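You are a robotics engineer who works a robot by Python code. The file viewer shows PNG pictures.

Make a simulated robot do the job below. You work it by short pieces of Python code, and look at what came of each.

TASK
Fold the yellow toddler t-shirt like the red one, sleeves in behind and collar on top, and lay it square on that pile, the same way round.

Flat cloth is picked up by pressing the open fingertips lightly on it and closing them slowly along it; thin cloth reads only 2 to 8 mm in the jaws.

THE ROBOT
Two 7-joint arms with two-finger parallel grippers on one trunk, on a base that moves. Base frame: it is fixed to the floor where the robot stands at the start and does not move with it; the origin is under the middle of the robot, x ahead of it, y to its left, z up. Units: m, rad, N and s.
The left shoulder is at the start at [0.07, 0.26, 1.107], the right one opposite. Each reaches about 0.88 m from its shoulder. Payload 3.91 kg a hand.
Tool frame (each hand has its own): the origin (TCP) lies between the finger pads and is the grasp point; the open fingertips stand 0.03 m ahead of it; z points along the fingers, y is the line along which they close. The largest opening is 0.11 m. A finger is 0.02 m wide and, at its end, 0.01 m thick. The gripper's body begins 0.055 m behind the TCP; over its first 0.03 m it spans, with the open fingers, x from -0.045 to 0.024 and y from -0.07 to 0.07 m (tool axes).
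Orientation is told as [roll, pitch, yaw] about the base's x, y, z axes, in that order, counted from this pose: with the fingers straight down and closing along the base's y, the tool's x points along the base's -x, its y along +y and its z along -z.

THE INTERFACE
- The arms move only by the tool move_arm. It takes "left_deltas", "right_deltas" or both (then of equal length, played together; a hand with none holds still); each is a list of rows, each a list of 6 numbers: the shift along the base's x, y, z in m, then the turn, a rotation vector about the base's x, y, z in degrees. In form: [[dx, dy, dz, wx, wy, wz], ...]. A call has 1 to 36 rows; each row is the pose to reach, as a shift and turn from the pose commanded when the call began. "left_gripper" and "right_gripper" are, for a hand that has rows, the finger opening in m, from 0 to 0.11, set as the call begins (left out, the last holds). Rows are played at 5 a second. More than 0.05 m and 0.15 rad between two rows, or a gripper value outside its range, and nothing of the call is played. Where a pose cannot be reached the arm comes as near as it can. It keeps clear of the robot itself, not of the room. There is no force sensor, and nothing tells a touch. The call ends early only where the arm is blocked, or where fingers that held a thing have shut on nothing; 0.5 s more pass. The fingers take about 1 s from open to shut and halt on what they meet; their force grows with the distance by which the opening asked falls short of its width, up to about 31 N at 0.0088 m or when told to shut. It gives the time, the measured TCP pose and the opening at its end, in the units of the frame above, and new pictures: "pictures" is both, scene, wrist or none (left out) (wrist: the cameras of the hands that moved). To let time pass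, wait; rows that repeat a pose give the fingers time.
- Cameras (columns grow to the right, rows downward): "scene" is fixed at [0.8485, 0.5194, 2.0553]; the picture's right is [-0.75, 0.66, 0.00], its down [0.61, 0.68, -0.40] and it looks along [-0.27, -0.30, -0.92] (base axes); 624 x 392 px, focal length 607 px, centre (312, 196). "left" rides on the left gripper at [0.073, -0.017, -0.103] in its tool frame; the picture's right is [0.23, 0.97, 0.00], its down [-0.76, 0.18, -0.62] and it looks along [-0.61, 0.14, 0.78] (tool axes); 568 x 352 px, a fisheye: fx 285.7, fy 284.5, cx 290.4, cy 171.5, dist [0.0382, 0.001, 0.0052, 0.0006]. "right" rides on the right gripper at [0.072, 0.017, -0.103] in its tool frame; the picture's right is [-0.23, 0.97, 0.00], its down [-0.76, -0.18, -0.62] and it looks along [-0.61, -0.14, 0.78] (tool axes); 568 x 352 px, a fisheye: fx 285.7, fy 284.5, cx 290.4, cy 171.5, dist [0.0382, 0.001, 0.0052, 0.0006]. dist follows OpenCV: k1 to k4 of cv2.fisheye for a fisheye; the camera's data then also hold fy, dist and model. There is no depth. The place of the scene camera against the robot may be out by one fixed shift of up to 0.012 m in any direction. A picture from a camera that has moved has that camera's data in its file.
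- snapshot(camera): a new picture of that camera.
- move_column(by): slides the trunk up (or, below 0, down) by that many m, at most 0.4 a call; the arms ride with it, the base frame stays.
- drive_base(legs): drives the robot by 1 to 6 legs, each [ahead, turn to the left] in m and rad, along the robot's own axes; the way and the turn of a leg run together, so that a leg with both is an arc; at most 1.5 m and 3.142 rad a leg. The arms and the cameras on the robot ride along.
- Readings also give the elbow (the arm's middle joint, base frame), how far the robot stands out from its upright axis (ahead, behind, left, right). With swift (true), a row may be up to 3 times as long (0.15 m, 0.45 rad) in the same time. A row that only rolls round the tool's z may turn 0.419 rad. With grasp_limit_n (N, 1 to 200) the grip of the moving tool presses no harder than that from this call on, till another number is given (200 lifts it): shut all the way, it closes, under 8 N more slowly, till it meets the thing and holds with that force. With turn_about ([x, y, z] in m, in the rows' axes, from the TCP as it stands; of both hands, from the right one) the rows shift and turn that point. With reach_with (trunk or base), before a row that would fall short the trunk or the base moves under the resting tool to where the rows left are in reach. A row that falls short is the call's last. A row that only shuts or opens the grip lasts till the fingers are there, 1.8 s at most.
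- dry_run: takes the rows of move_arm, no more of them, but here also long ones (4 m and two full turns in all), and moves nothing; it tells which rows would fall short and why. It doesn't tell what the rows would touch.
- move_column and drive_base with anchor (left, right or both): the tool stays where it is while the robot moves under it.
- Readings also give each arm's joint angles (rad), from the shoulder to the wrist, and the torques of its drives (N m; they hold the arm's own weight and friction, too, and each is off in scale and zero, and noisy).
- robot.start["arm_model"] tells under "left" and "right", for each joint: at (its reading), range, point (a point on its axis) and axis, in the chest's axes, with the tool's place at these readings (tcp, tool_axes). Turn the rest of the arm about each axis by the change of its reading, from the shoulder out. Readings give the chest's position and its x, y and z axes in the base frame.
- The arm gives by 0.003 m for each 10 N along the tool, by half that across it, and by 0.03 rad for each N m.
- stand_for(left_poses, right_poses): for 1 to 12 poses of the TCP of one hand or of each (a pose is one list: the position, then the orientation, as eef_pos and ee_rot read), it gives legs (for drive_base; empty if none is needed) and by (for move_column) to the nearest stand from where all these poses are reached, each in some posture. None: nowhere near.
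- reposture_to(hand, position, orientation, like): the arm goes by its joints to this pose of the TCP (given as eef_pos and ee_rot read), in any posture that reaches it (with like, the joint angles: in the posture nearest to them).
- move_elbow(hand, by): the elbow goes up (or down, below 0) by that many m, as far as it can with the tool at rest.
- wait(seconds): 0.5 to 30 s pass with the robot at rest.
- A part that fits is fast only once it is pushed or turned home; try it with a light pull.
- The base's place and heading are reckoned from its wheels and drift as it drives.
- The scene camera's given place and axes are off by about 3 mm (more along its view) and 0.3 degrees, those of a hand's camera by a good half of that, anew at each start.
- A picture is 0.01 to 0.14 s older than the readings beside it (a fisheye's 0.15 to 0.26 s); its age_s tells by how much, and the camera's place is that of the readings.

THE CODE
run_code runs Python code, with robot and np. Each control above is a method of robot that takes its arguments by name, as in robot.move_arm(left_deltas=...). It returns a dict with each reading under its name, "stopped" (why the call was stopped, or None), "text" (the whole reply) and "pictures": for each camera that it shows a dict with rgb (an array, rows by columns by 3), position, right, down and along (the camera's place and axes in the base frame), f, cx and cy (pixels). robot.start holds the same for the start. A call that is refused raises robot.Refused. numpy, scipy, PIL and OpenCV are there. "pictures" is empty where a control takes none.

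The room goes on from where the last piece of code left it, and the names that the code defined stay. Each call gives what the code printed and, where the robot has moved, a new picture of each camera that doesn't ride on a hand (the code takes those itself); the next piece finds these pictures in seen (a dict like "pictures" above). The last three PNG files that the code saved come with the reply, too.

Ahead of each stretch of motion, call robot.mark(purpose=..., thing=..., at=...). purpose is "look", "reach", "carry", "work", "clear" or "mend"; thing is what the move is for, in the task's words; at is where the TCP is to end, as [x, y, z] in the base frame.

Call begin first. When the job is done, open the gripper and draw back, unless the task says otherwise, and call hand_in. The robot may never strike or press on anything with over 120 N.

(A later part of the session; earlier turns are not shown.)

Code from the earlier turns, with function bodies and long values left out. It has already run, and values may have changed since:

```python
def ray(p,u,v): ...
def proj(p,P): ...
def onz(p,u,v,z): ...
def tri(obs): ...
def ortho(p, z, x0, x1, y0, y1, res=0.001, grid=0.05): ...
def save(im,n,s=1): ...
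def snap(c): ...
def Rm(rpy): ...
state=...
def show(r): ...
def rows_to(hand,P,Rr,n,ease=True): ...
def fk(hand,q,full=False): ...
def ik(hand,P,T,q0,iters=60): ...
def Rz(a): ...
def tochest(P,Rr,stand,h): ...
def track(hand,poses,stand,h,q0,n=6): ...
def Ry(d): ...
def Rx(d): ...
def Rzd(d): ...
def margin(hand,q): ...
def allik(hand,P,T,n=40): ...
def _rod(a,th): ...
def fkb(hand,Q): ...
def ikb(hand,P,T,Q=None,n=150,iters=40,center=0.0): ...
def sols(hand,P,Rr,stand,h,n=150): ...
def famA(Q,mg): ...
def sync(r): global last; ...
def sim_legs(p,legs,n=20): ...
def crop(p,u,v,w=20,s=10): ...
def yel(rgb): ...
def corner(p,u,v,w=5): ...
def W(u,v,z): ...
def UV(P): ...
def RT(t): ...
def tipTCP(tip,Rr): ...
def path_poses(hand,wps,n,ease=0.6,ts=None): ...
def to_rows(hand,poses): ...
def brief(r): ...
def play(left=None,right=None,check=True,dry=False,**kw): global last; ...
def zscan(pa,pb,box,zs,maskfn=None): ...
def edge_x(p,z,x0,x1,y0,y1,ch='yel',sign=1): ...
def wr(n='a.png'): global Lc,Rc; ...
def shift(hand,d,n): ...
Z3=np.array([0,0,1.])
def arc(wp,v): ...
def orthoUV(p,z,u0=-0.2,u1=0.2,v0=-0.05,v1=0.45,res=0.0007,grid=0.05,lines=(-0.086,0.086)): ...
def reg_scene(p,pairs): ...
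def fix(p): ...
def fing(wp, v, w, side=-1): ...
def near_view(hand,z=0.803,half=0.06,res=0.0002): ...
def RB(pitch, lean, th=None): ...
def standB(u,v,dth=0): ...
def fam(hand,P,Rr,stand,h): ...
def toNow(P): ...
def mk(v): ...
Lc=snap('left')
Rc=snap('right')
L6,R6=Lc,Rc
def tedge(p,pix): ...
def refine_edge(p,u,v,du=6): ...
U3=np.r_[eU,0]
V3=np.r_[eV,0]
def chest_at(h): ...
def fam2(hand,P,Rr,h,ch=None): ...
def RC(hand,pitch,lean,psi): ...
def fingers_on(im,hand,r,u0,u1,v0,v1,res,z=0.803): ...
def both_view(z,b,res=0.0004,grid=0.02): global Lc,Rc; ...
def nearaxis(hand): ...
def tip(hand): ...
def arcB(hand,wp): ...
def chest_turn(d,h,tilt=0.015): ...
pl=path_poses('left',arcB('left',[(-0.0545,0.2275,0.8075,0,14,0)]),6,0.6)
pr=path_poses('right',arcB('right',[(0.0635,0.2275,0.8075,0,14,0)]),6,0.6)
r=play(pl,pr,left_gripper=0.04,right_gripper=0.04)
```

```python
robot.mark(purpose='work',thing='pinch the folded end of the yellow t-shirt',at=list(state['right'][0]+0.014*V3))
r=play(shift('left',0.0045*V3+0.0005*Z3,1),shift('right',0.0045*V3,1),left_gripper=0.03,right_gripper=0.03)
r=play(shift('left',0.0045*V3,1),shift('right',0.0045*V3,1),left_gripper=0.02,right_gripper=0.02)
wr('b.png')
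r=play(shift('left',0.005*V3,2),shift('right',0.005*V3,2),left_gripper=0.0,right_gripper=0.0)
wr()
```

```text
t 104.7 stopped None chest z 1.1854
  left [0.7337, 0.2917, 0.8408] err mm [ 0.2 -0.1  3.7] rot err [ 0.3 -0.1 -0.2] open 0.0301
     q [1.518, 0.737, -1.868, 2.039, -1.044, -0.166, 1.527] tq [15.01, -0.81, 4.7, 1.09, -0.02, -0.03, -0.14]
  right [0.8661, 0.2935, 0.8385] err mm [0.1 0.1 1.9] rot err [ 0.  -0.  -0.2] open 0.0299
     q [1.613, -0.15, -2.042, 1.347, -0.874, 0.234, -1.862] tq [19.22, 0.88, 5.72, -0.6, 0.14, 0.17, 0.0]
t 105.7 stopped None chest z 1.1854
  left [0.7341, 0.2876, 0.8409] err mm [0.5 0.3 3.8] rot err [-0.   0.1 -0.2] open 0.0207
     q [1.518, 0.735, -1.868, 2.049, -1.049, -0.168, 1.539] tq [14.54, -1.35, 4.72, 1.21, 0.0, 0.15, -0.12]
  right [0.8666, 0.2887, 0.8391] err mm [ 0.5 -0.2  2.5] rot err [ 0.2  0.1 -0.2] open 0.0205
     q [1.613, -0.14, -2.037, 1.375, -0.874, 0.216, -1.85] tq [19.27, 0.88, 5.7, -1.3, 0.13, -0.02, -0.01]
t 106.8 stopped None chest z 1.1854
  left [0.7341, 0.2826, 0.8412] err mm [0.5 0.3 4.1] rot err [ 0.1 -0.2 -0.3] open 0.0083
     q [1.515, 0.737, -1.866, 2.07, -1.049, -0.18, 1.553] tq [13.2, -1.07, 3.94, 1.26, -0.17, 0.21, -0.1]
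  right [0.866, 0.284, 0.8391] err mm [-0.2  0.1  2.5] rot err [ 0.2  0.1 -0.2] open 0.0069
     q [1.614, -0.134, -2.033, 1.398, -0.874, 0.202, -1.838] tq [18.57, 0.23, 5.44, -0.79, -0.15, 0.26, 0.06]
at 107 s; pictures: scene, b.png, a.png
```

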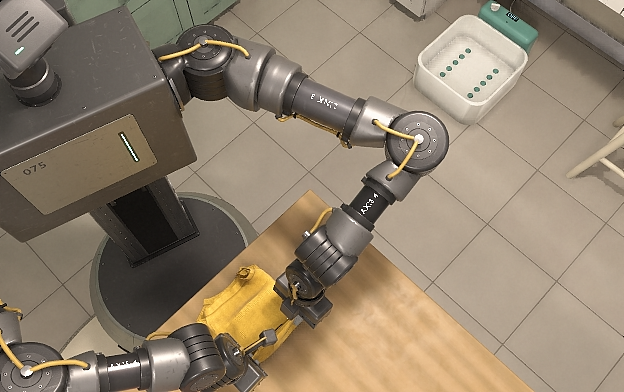

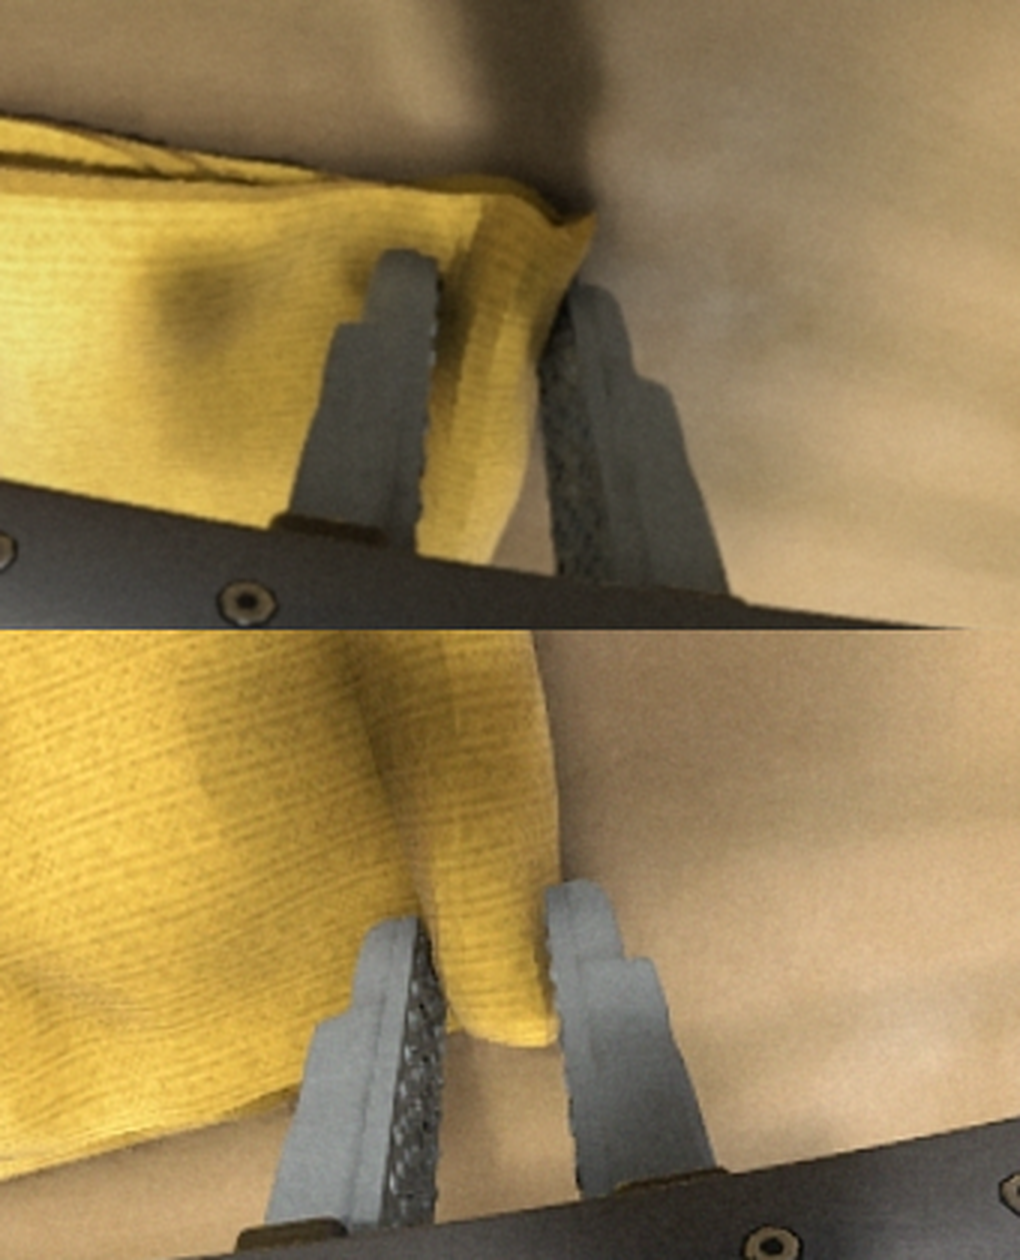

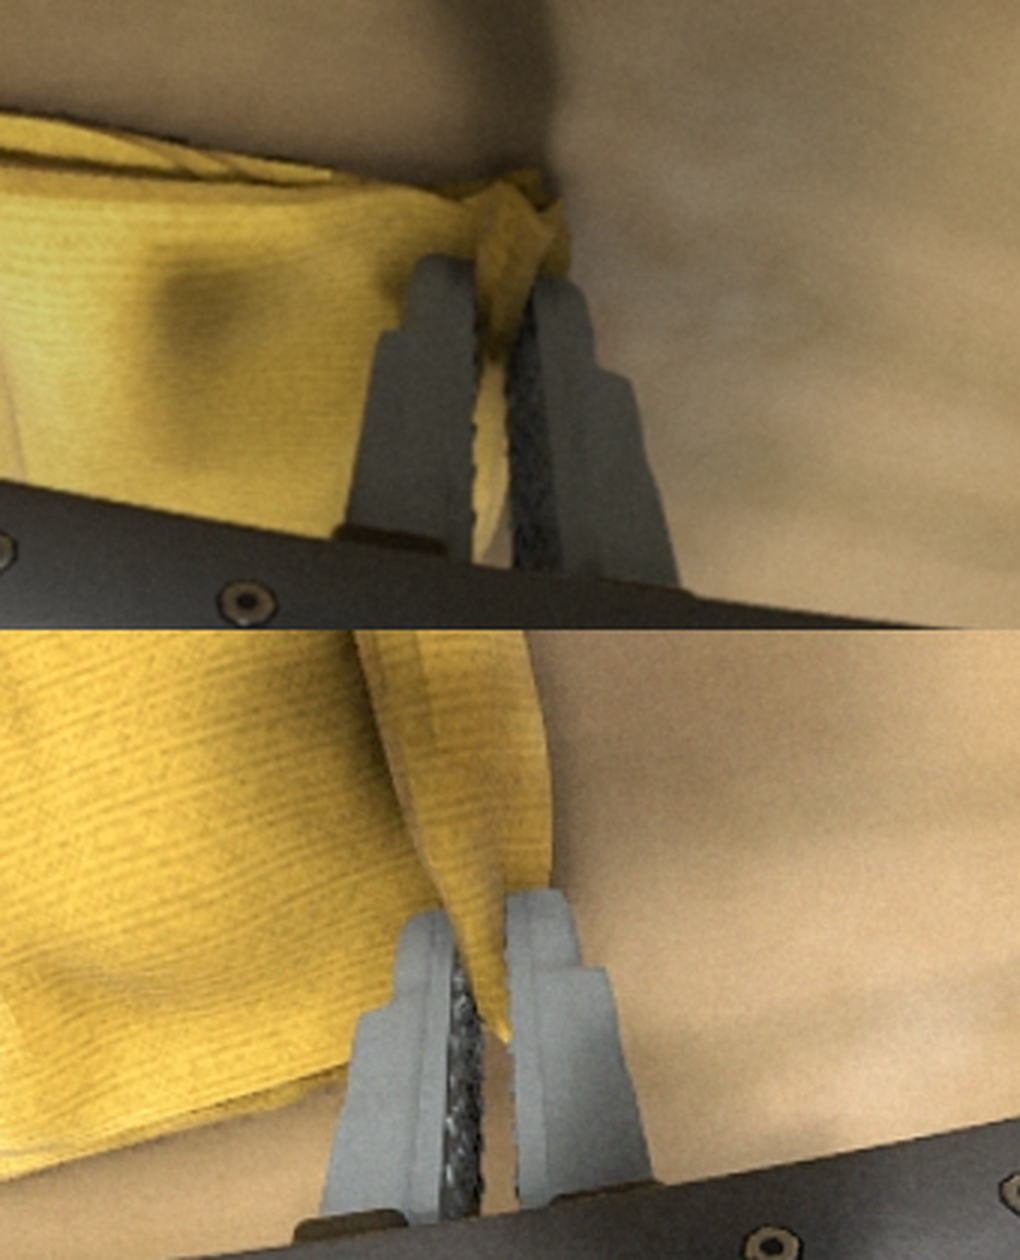

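```python
print(UV(tip('left')),UV(tip('right')))
def pair(wp,half=0.059,lean=14):
    # wp: centre u, v, tip z, pitch, yaw of the pair (deg)
    L=[];R_=[]
    for u,v,z,p,y in wp:
        d=Rzd(y)@U3*half;c=W(u,v,z)
        Rl=Rzd(y)@RC('left',p,lean,0);Rr=Rzd(y)@RC('right',p,lean,0)
        L.append((tipTCP(c-d,Rl),Rl));R_.append((tipTCP(c+d,Rr),Rr))
    return L,R_
def pair_path(wp,n,ease=0.5,ts=None,**k):
    L,R_=pair(wp,**k)
    if ts is None:
        Ps=np.array([state['left'][0]]+[w[0] for w in L]);d=np.linalg.norm(np.diff(Ps,axis=0),axis=1);ts=np.r_[0,np.cumsum(d)]/d.sum()
    return path_poses('left',L,n,ease,ts),path_poses('right',R_,n,ease,ts)
pl,pr=pair_path([(0.0045,0.250,0.86,0,0),(0.008,0.252,0.93,0,0),(0.025,0.235,1.0,0,0),(0.085,0.19,1.045,3,0)],16,0.6)
robot.mark(purpose='carry',thing='folded yellow t-shirt',at=list(pr[-1][0]))
r=play(pl,pr)
Lc=snap('left');Rc=snap('right');save(Lc['rgb'],'a.png',2);save(Rc['rgb'],'b.png',2)
save(np.hstack([orthoUV(p,0.838,0.15,0.47,0.0,0.32,0.0006,0.02,()) for p in (Lc,Rc)]),'c.png')
```

```text
[-0.0545  0.2415] [0.0635 0.2415]
t 110.9 stopped None chest z 1.1855
  left [0.8139, 0.3336, 1.0735] err mm [ 0.4  0.3 -0.6] rot err [ 0.3  0.1 -0.2] open 0.0076
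     q [2.035, 0.52, -1.796, 1.899, -1.206, 0.314, 1.721] tq [18.56, -2.57, 7.16, -2.2, 0.27, 0.14, -0.15]
  right [0.9466, 0.3344, 1.0739] err mm [ 0.6 -0.5 -0.2] rot err [-0.   0.1 -0.1] open 0.0069
     q [2.025, 0.024, -1.906, 1.361, -1.072, 0.592, -1.972] tq [21.56, 3.17, 6.48, -3.61, 0.37, -0.04, 0.03]
at 111 s; pictures: scene, a.png, b.png, c.png
```

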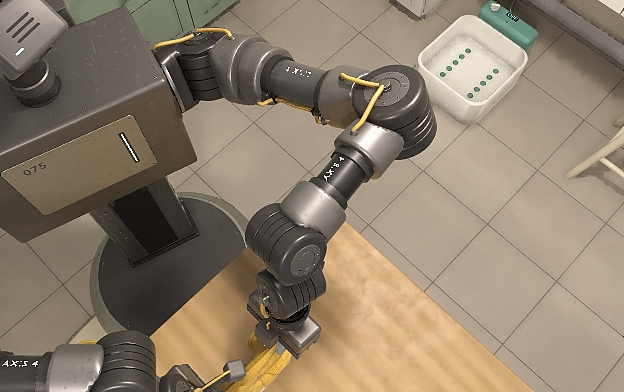

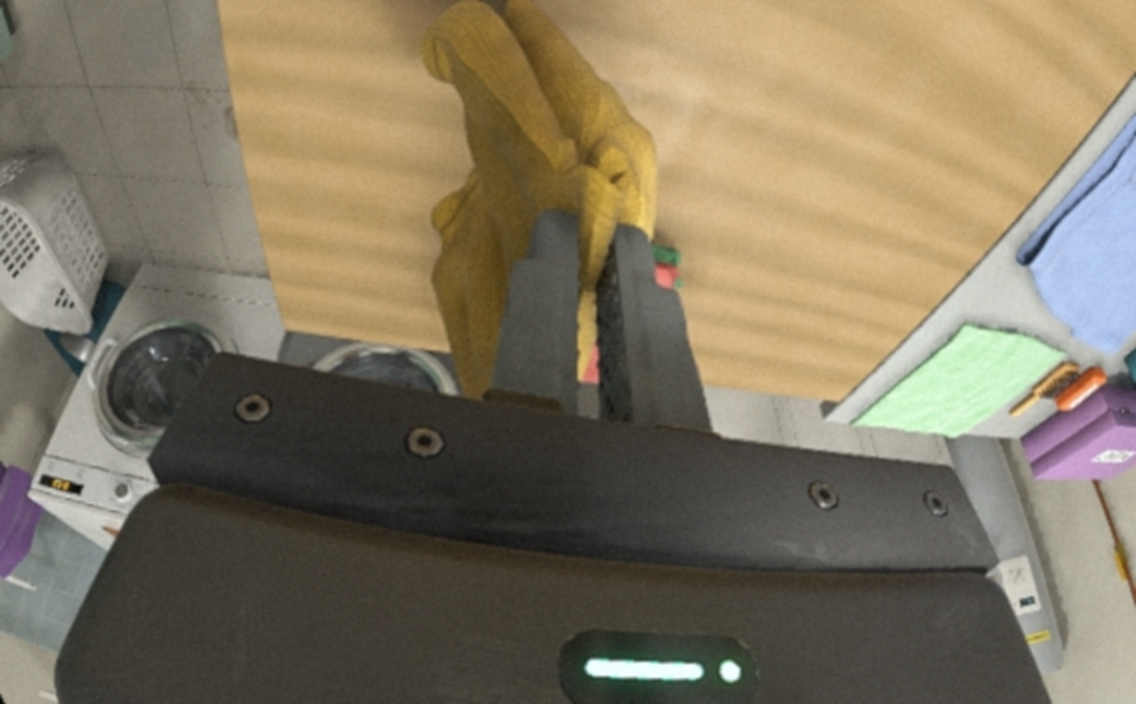

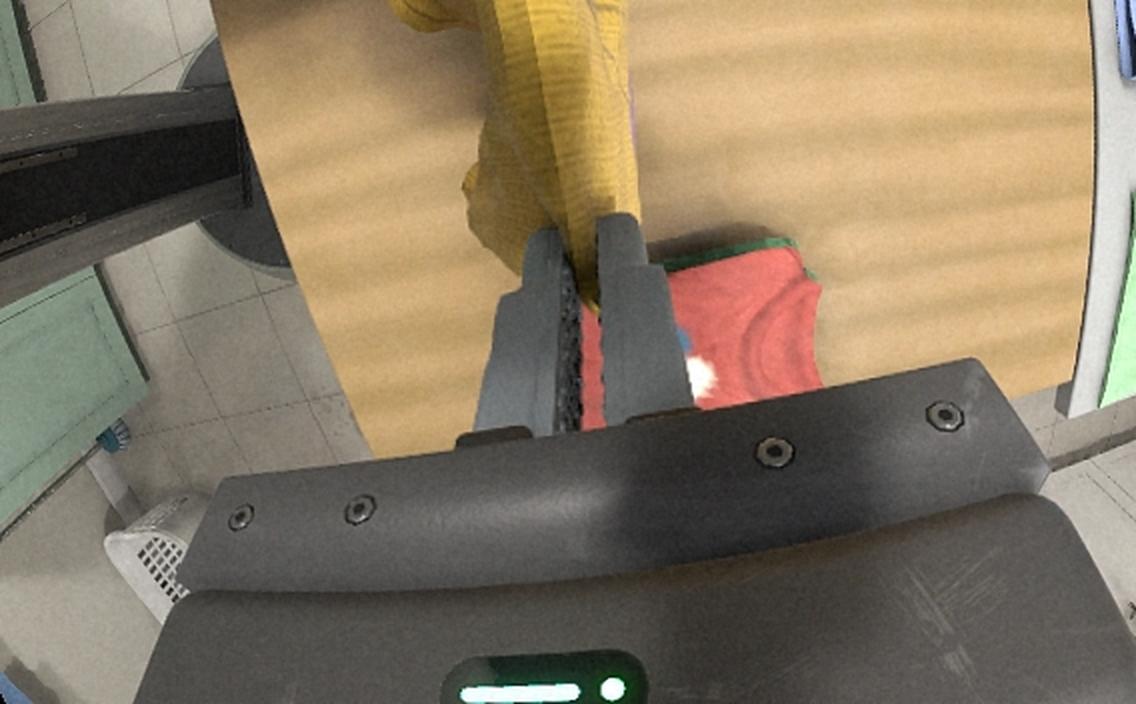

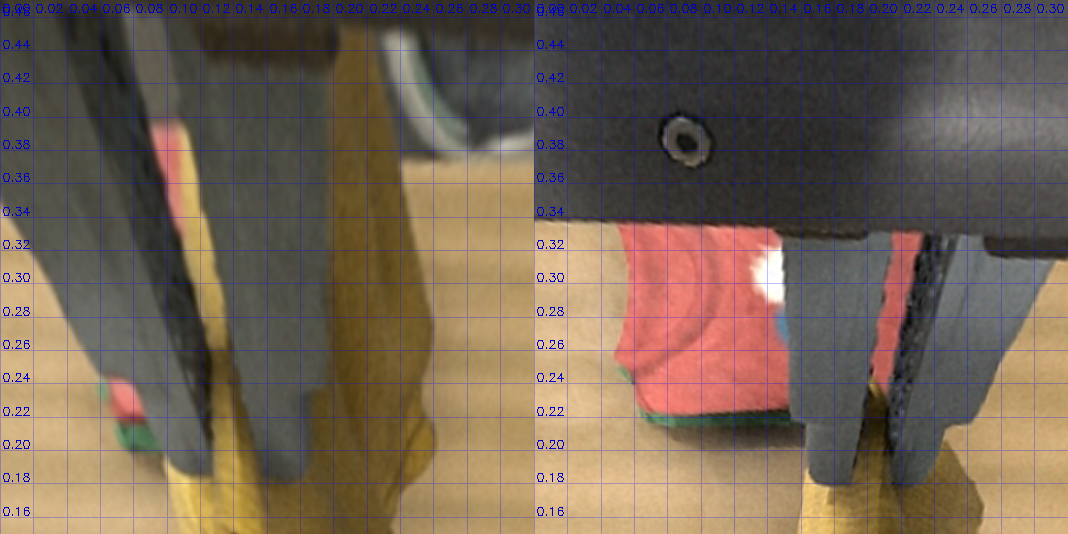

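```python
L8,R8=Lc,Rc
for z in (0.89,0.92,0.95):
    print(z,'L',[UV(onz(L8,u/2,v/2,z)).round(3).tolist() for u,v in [(425,50),(470,2),(515,2),(433,215),(435,280)]],'R',[UV(onz(R8,u/2,v/2,z)).round(3).tolist() for u,v in [(392,5),(463,187),(472,230),(636,120)]])
S8=snap('scene');save(S8['rgb'][300:392,200:340],'a.png',7)
g=np.clip((L8['rgb'][0:210,180:360].astype(float)/255)**0.7*255*1.1,0,255).astype(np.uint8);save(g,'b.png',5)
for nm,(a,b) in {'collar tip L':((410.5,143),None)}.items(): print(nm,UV(onz(R8,*a,0.838)),UV(onz(R8,*a,0.845)))
X,e=tri([(R8,410.5,143),(R6,516.5,97)]);print(UV(X),X[2],e)
```

```text
0.89 L [[0.051, 0.262], [0.022, 0.242], [0.019, 0.222], [0.159, 0.252], [0.217, 0.249]] R [[0.031, 0.265], [0.136, 0.253], [0.16, 0.255], [0.122, 0.157]]
0.92 L [[0.036, 0.256], [0.011, 0.239], [0.008, 0.221], [0.132, 0.248], [0.184, 0.245]] R [[0.039, 0.256], [0.133, 0.246], [0.155, 0.248], [0.121, 0.159]]
0.95 L [[0.022, 0.251], [0.0, 0.236], [-0.002, 0.22], [0.106, 0.243], [0.151, 0.241]] R [[0.046, 0.248], [0.13, 0.239], [0.15, 0.24], [0.119, 0.162]]
collar tip L [0.25583017 0.04755794] [0.25289689 0.05019522]
[0.26145143 0.04261909] 0.8248455108588639 [array([0. , 0.1]), array([-0. , -0.1])]
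at 111 s; pictures: a.png, b.png
```

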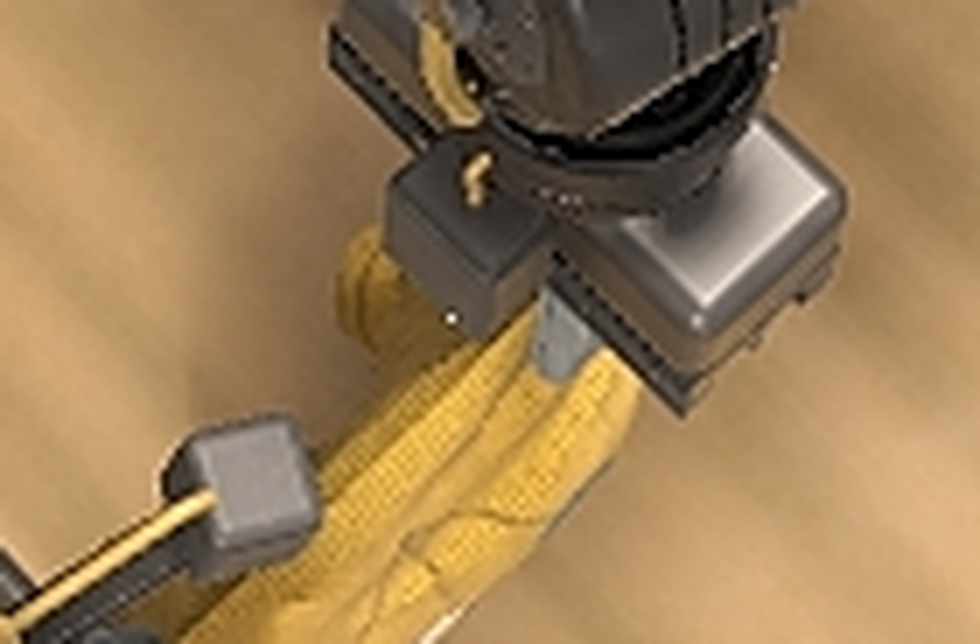

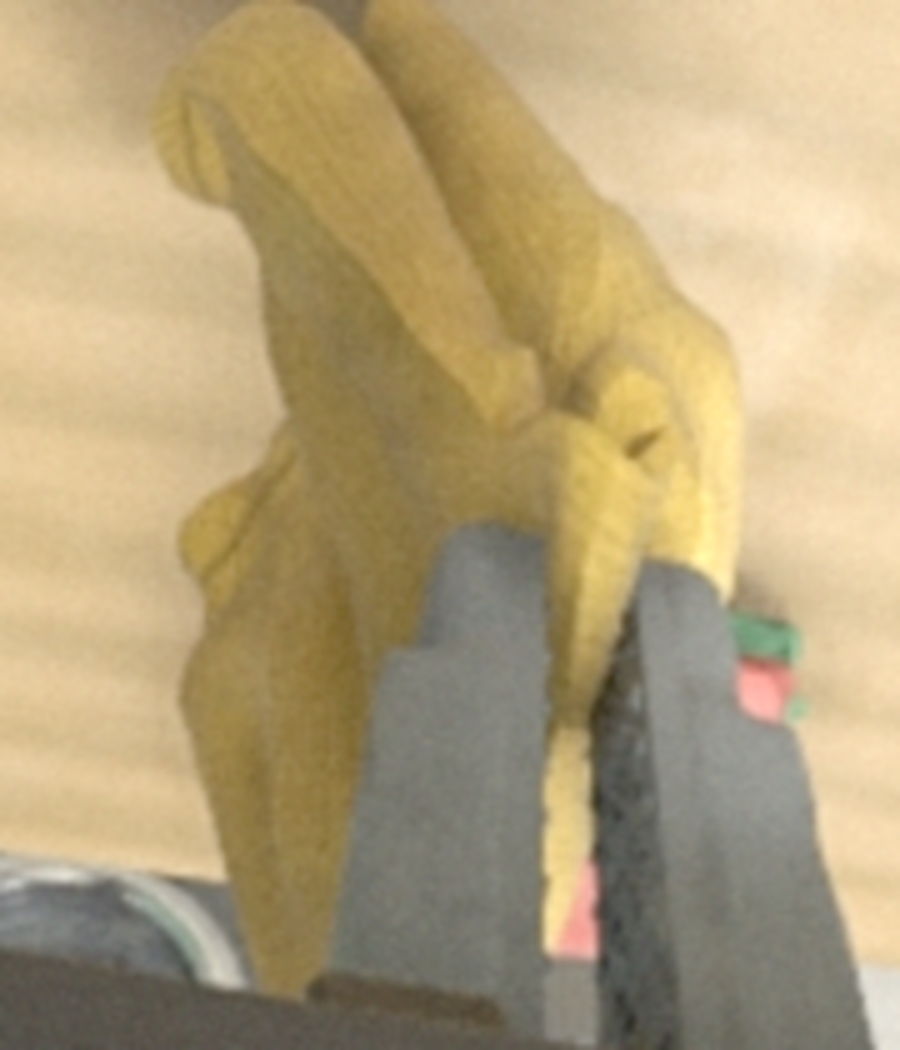

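```python
pl,pr=pair_path([(0.17,0.10,1.05,18,0.5),(0.26,0.015,1.035,32,1.5),(0.302,-0.02,0.995,40,2)],15,0.5)
robot.mark(purpose='carry',thing='folded yellow t-shirt to the pile',at=list(pr[-1][0]))
r=play(pl,pr)
if r:
    Lc=snap('left');Rc=snap('right');save(Lc['rgb'],'a.png',2);save(Rc['rgb'],'b.png',2)
    save(np.hstack([orthoUV(p,0.834,0.15,0.47,-0.08,0.30,0.0006,0.02,()) for p in (Lc,Rc)]),'c.png')
```

```text
t 114.7 stopped None chest z 1.1854
  left [1.0302, 0.5277, 1.0176] err mm [1.3 1.3 0.3] rot err [ 0.2 -0.1  0.1] open 0.0074
     q [1.801, -0.157, -2.084, 0.888, -0.92, -0.115, 1.377] tq [24.44, 2.05, 4.42, -2.89, 0.5, -0.58, -0.07]
  right [1.1613, 0.533, 1.0174] err mm [0.1 0.3 0.1] rot err [ 0.2 -0.2 -0.1] open 0.0067
     q [1.758, 0.223, -2.101, 0.878, -0.522, 0.351, -2.566] tq [26.37, 0.86, 5.46, -3.82, 1.27, -0.31, -0.02]
at 116 s; pictures: scene, a.png, b.png, c.png
```

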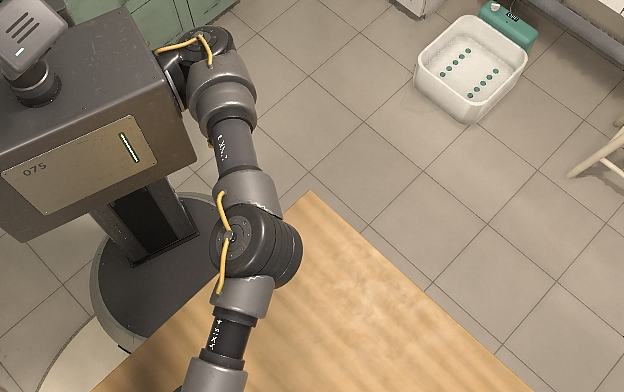

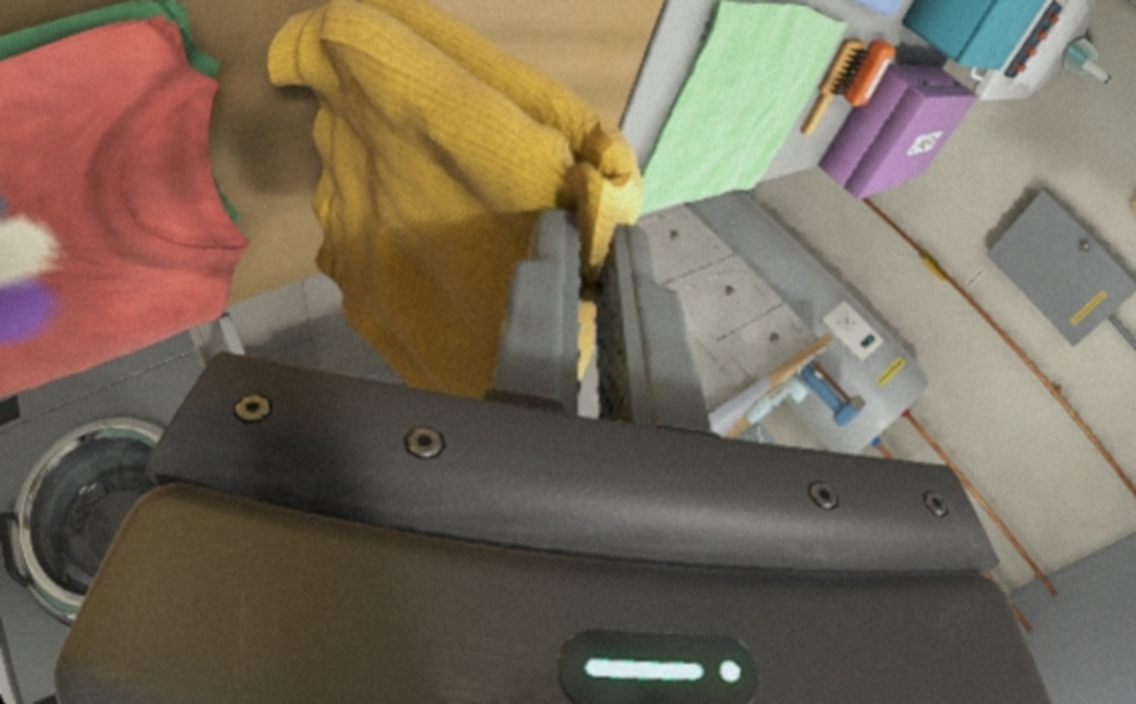

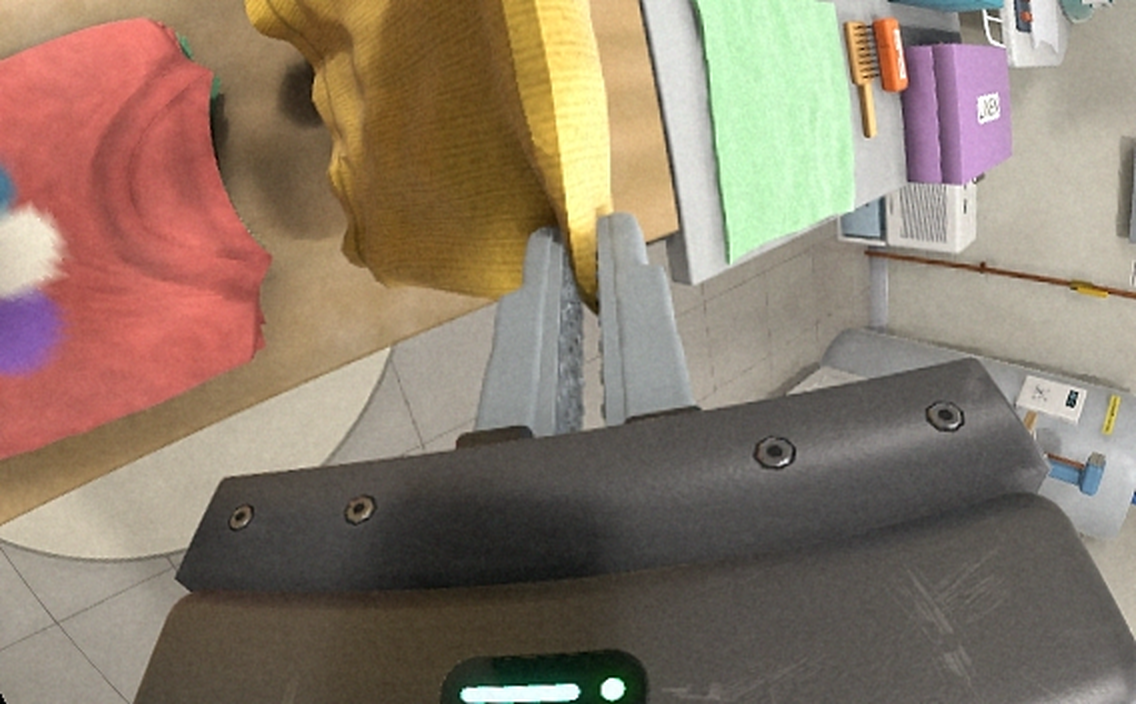

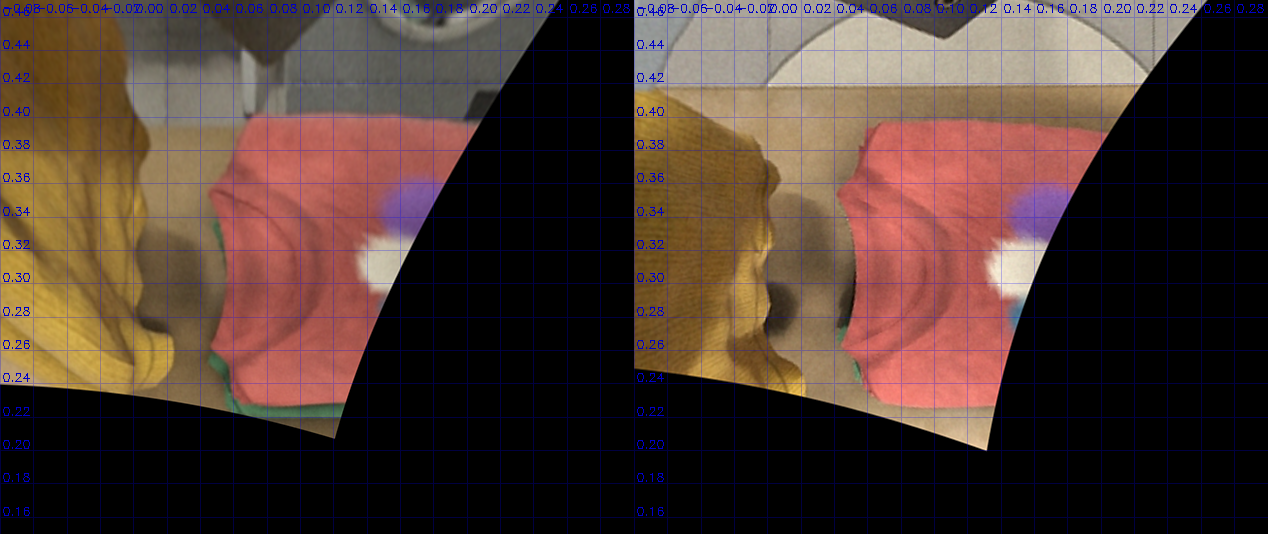

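```python
L9,R9=Lc,Rc
for k,(a,b) in {'hem L':((270,62),(247,12)),'hem R':((318,262),(345,250)),'red tip L':((218,85),(213,74)),'red tip R':((248,243),(271,259)),'red sh R':((224,313),(254,354)),'red sh L':((165,17),(158,17)),'white edge':((59,255),(65,245))}.items():
    X,e=tri([(L9,a[0]/2,a[1]/2),(R9,b[0]/2,b[1]/2)]);print(k,UV(X).round(3),X[2].round(3),e)
wp=[(0.308,-0.008,0.966,40,2),(0.309,0.05,0.946,40,2),(0.3105,0.12,0.916,40,2),(0.312,0.178,0.884,40,2)]
pl,pr=pair_path(wp,20,0.4)
play(pl,pr,dry=True)
for p in (40,35,30):
    pl2,pr2=pair_path(wp+[(0.313,0.215,0.862,p,2)],22,0.4);play(pl2,pr2,dry=True)
```

```text
hem L [0.246 0.026] 0.858 [array([ 1.3, -0.3]), array([-1.2,  0.5])]
hem R [0.36  0.013] 0.859 [array([ 1.8, -0.5]), array([-2. ,  0.9])]
red tip L [0.264 0.045] 0.833 [array([ 1.1, -0.3]), array([-1. ,  0.4])]
red tip R [0.355 0.043] 0.834 [array([ 1.5, -0.5]), array([-1.6,  0.7])]
red sh R [0.394 0.067] 0.84 [array([ 1.2, -0.5]), array([-1.4,  0.7])]
red sh L [0.23  0.063] 0.832 [array([ 0.2, -0.1]), array([-0.2,  0.1])]
white edge [0.315 0.13 ] 0.844 [array([ 2.3, -1.2]), array([-2.5,  1. ])]
DRY: every row is in reach
DRY: every row is in reach
DRY: every row is in reach
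DRY: every row is in reach
at 116 s; pictures: scene
```

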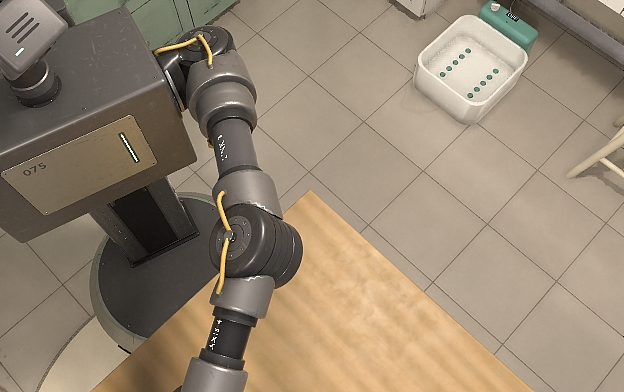

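```python
wp=[(0.307,-0.012,0.966,40,2),(0.3085,0.045,0.948,40,2),(0.310,0.115,0.921,40,2),(0.3115,0.172,0.892,40,2)]
pl,pr=pair_path(wp,20,0.4)
robot.mark(purpose='carry',thing='folded yellow t-shirt onto the pile',at=list(pr[-1][0]))
r=play(pl,pr)
if r:
    Lc=snap('left');Rc=snap('right');save(Lc['rgb'],'a.png',2);save(Rc['rgb'],'b.png',2)
    save(np.hstack([orthoUV(p,0.845,0.15,0.47,-0.08,0.30,0.0006,0.02,()) for p in (Lc,Rc)]),'c.png')
```

```text
t 120.8 stopped None chest z 1.1862
  left [1.0406, 0.3353, 0.9141] err mm [-0.1  0.8 -0.2] rot err [-0.   0.1 -0. ] open 0.0074
     q [1.726, -0.237, -2.042, 1.511, -1.18, -0.531, 2.014] tq [19.8, 0.64, 5.81, -0.86, -0.41, -0.49, -0.08]
  right [1.1729, 0.3413, 0.9151] err mm [-0.2  0.5  0.8] rot err [ 0.1  0.1 -0.3] open 0.0067
     q [1.724, 0.689, -2.145, 1.799, -0.396, -0.237, -2.55] tq [20.15, -1.17, 8.15, -0.85, 1.31, -0.26, 0.0]
at 122 s; pictures: scene, a.png, b.png, c.png
```

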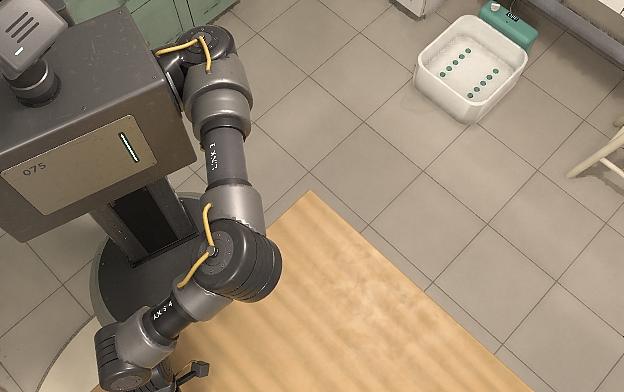

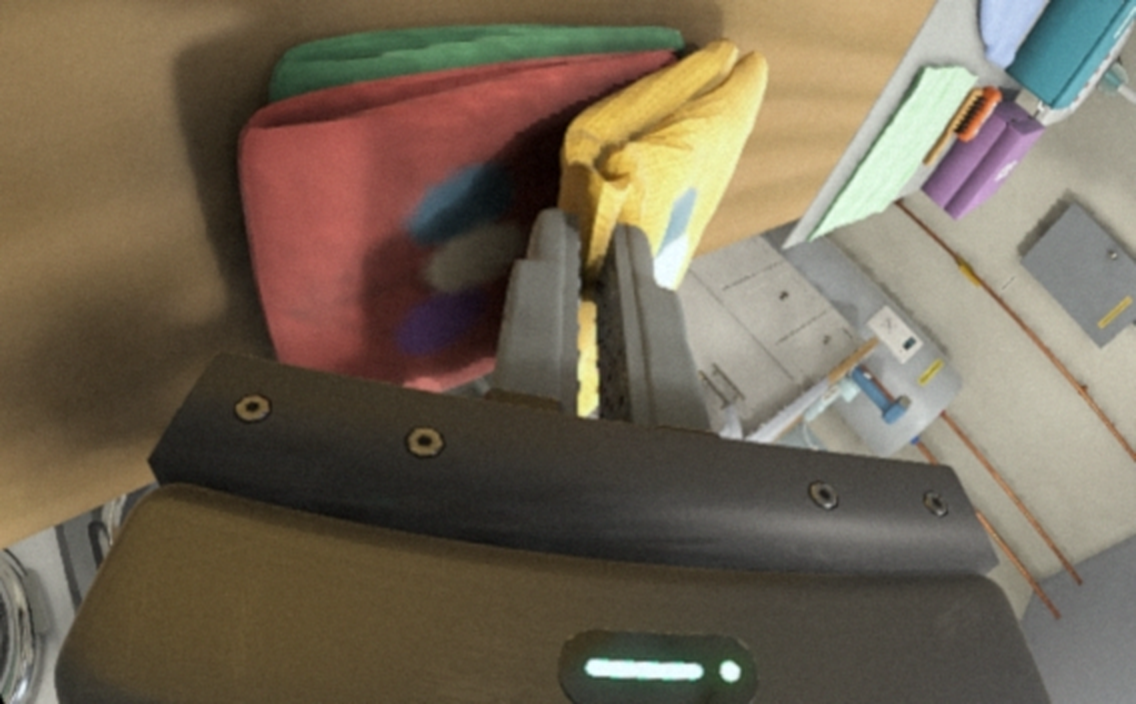

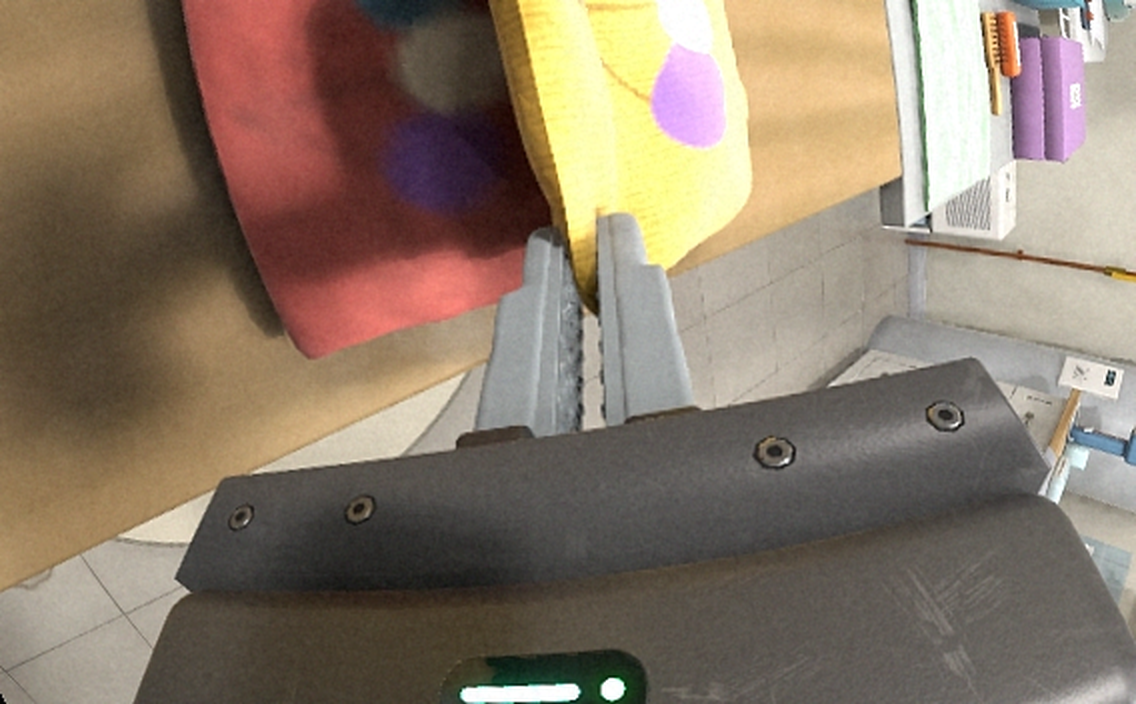

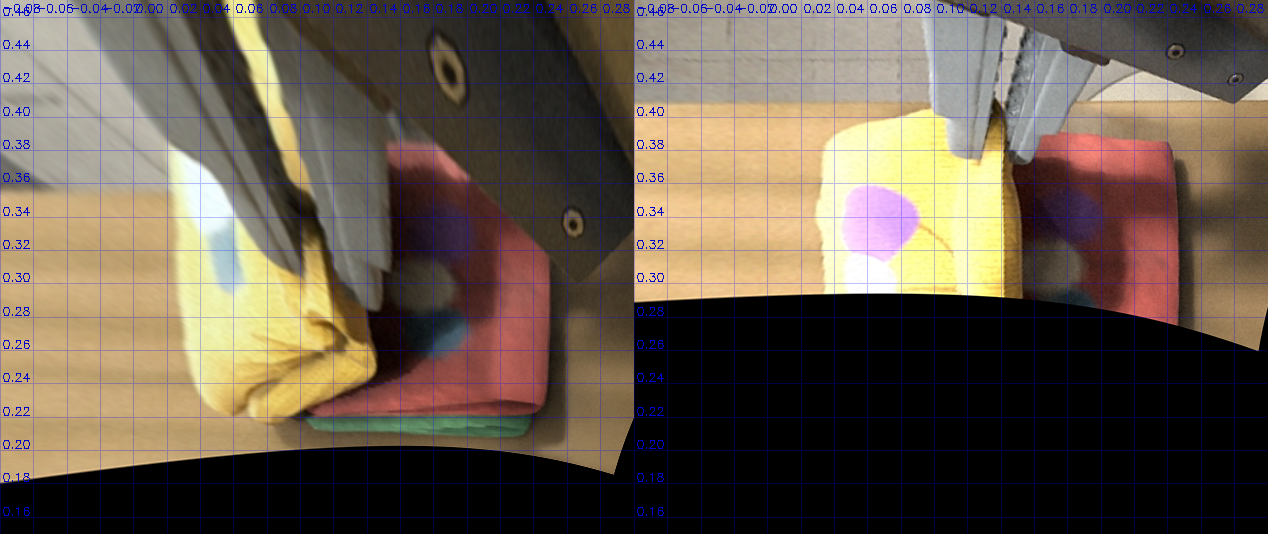

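```python
L10,R10=Lc,Rc
print('cams',UV(Lc['position']),Lc['position'][2],UV(Rc['position']),Rc['position'][2])
save(Lc['rgb'][5:160,260:400],'a.png',7)
save(Rc['rgb'][0:170,230:400],'b.png',6)
for z in (0.83,0.85,0.87,0.89):
    print(z,'L hemhalf',UV(onz(Lc,362,21,z)).round(3),'collar half',UV(onz(Lc,380,28,z)).round(3),'blue',UV(onz(Lc,341,108,z)).round(3),'white',UV(onz(Lc,336,130,z)).round(3),'| R purple',UV(onz(Rc,345,47,z)).round(3),'white',UV(onz(Rc,343,8,z)).round(3),'horizon',UV(onz(Rc,375,70,z)).round(3))
```

```text
cams [0.15346605 0.2616348 ] 0.9668 [0.33579905 0.25186164] 1.0158
0.83 L hemhalf [0.225 0.058] collar half [0.232 0.026] blue [0.334 0.027] white [0.374 0.015] | R purple [0.336 0.051] white [0.299 0.044] horizon [0.363 0.011]
0.85 L hemhalf [0.215 0.088] collar half [0.221 0.061] blue [0.307 0.062] white [0.342 0.051] | R purple [0.336 0.072] white [0.303 0.066] horizon [0.36  0.037]
0.87 L hemhalf [0.204 0.118] collar half [0.209 0.095] blue [0.281 0.096] white [0.31  0.087] | R purple [0.336 0.094] white [0.307 0.089] horizon [0.357 0.063]
0.89 L hemhalf [0.194 0.147] collar half [0.198 0.129] blue [0.255 0.13 ] white [0.277 0.123] | R purple [0.336 0.116] white [0.311 0.111] horizon [0.354 0.089]
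at 122 s; pictures: a.png, b.png
```

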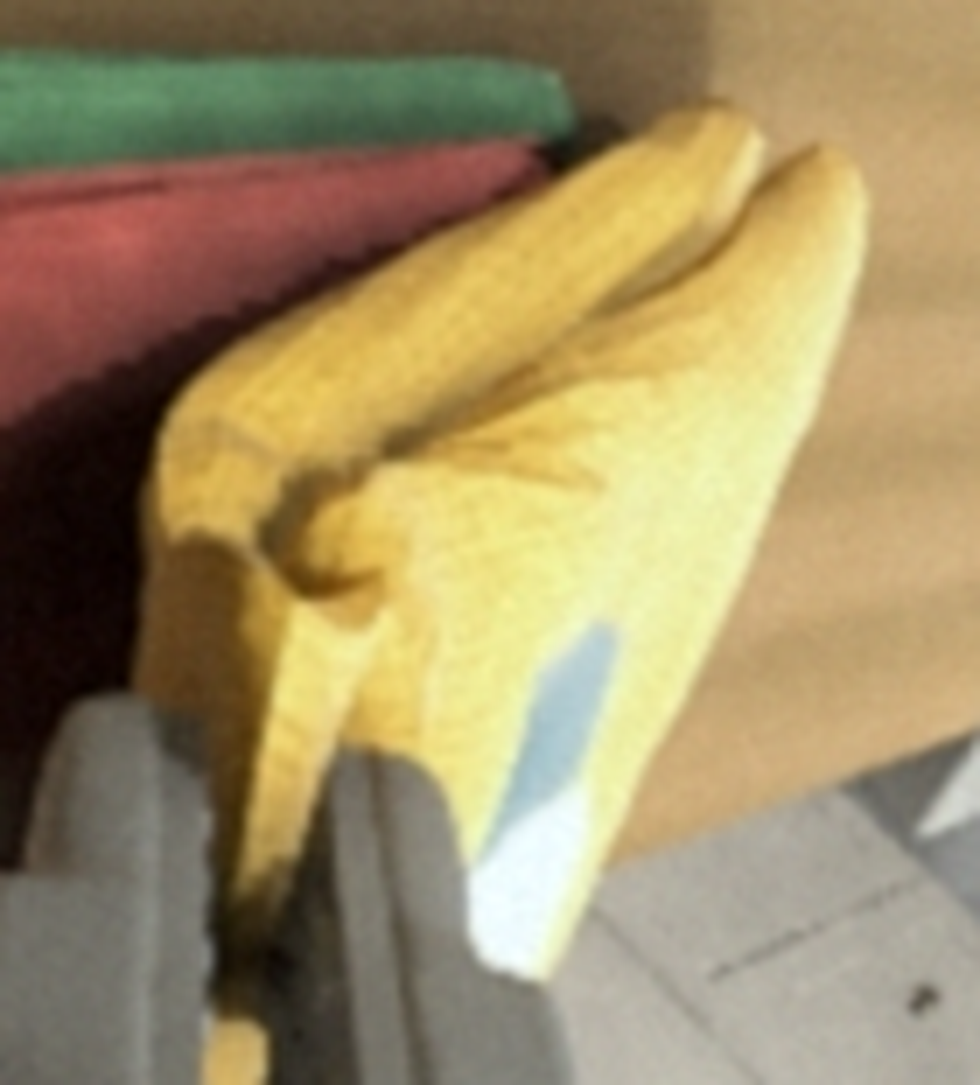

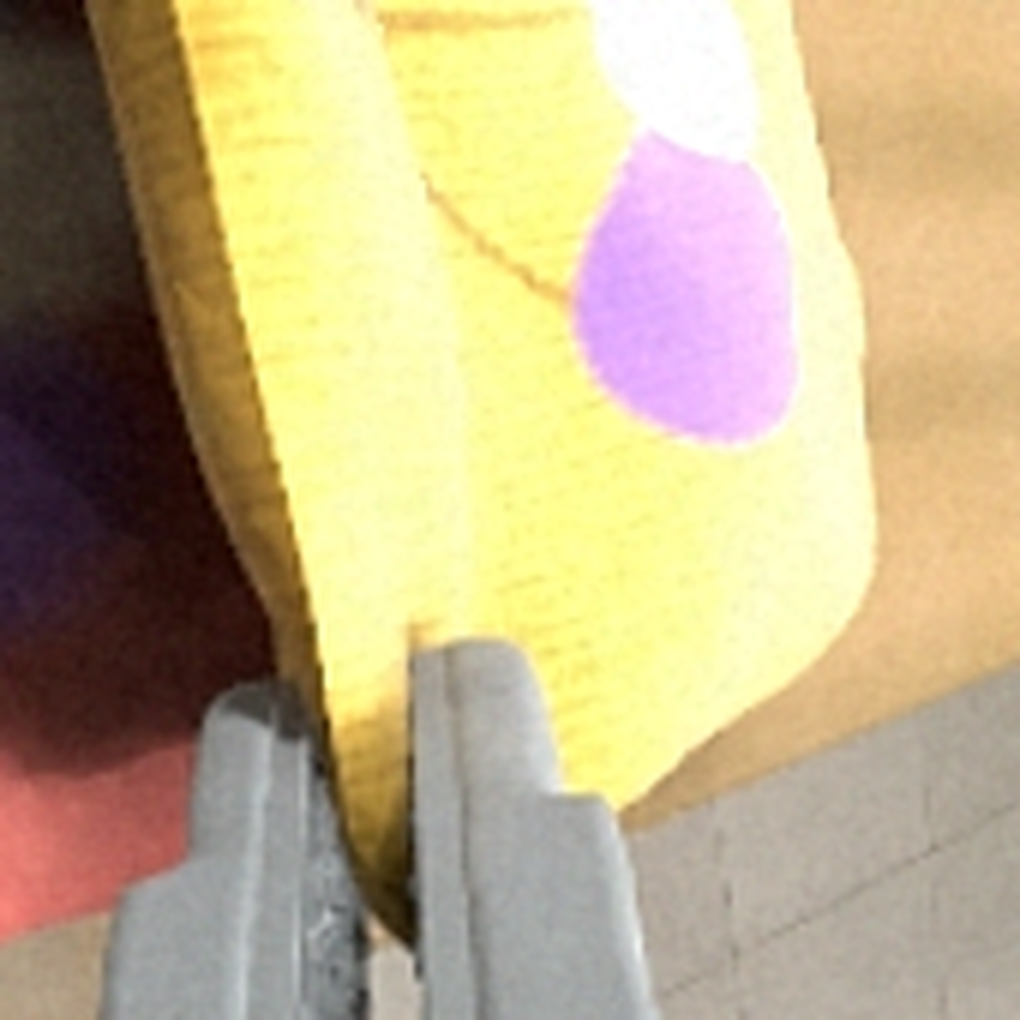

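```python
pl,pr=pair_path([(0.312,0.203,0.882,39,2),(0.3125,0.226,0.870,38,2)],8,0.5)
robot.mark(purpose='carry',thing='folded yellow t-shirt onto the pile',at=list(pr[-1][0]))
r=play(pl,pr)
if r:
    Lc=snap('left');Rc=snap('right');save(Lc['rgb'],'a.png',2);save(Rc['rgb'],'b.png',2)
    save(np.hstack([orthoUV(p,0.855,0.15,0.47,-0.08,0.30,0.0006,0.02,()) for p in (Lc,Rc)]),'c.png')
```

```text
t 124.3 stopped None chest z 1.1857
  left [1.042, 0.2824, 0.8935] err mm [-0.3  1.   0.6] rot err [ 0.2 -0.1 -0.1] open 0.0074
     q [1.686, -0.298, -2.023, 1.597, -1.276, -0.567, 2.18] tq [18.05, 0.95, 5.72, -0.66, -0.44, -0.4, -0.15]
  right [1.1748, 0.2879, 0.8931] err mm [0.1 0.3 0.2] rot err [0.1 0.2 0.2] open 0.0067
     q [1.714, 0.77, -2.19, 1.948, -0.38, -0.316, -2.567] tq [18.01, -0.77, 7.83, -0.4, 1.33, -0.17, -0.06]
at 126 s; pictures: scene, a.png, b.png, c.png
```

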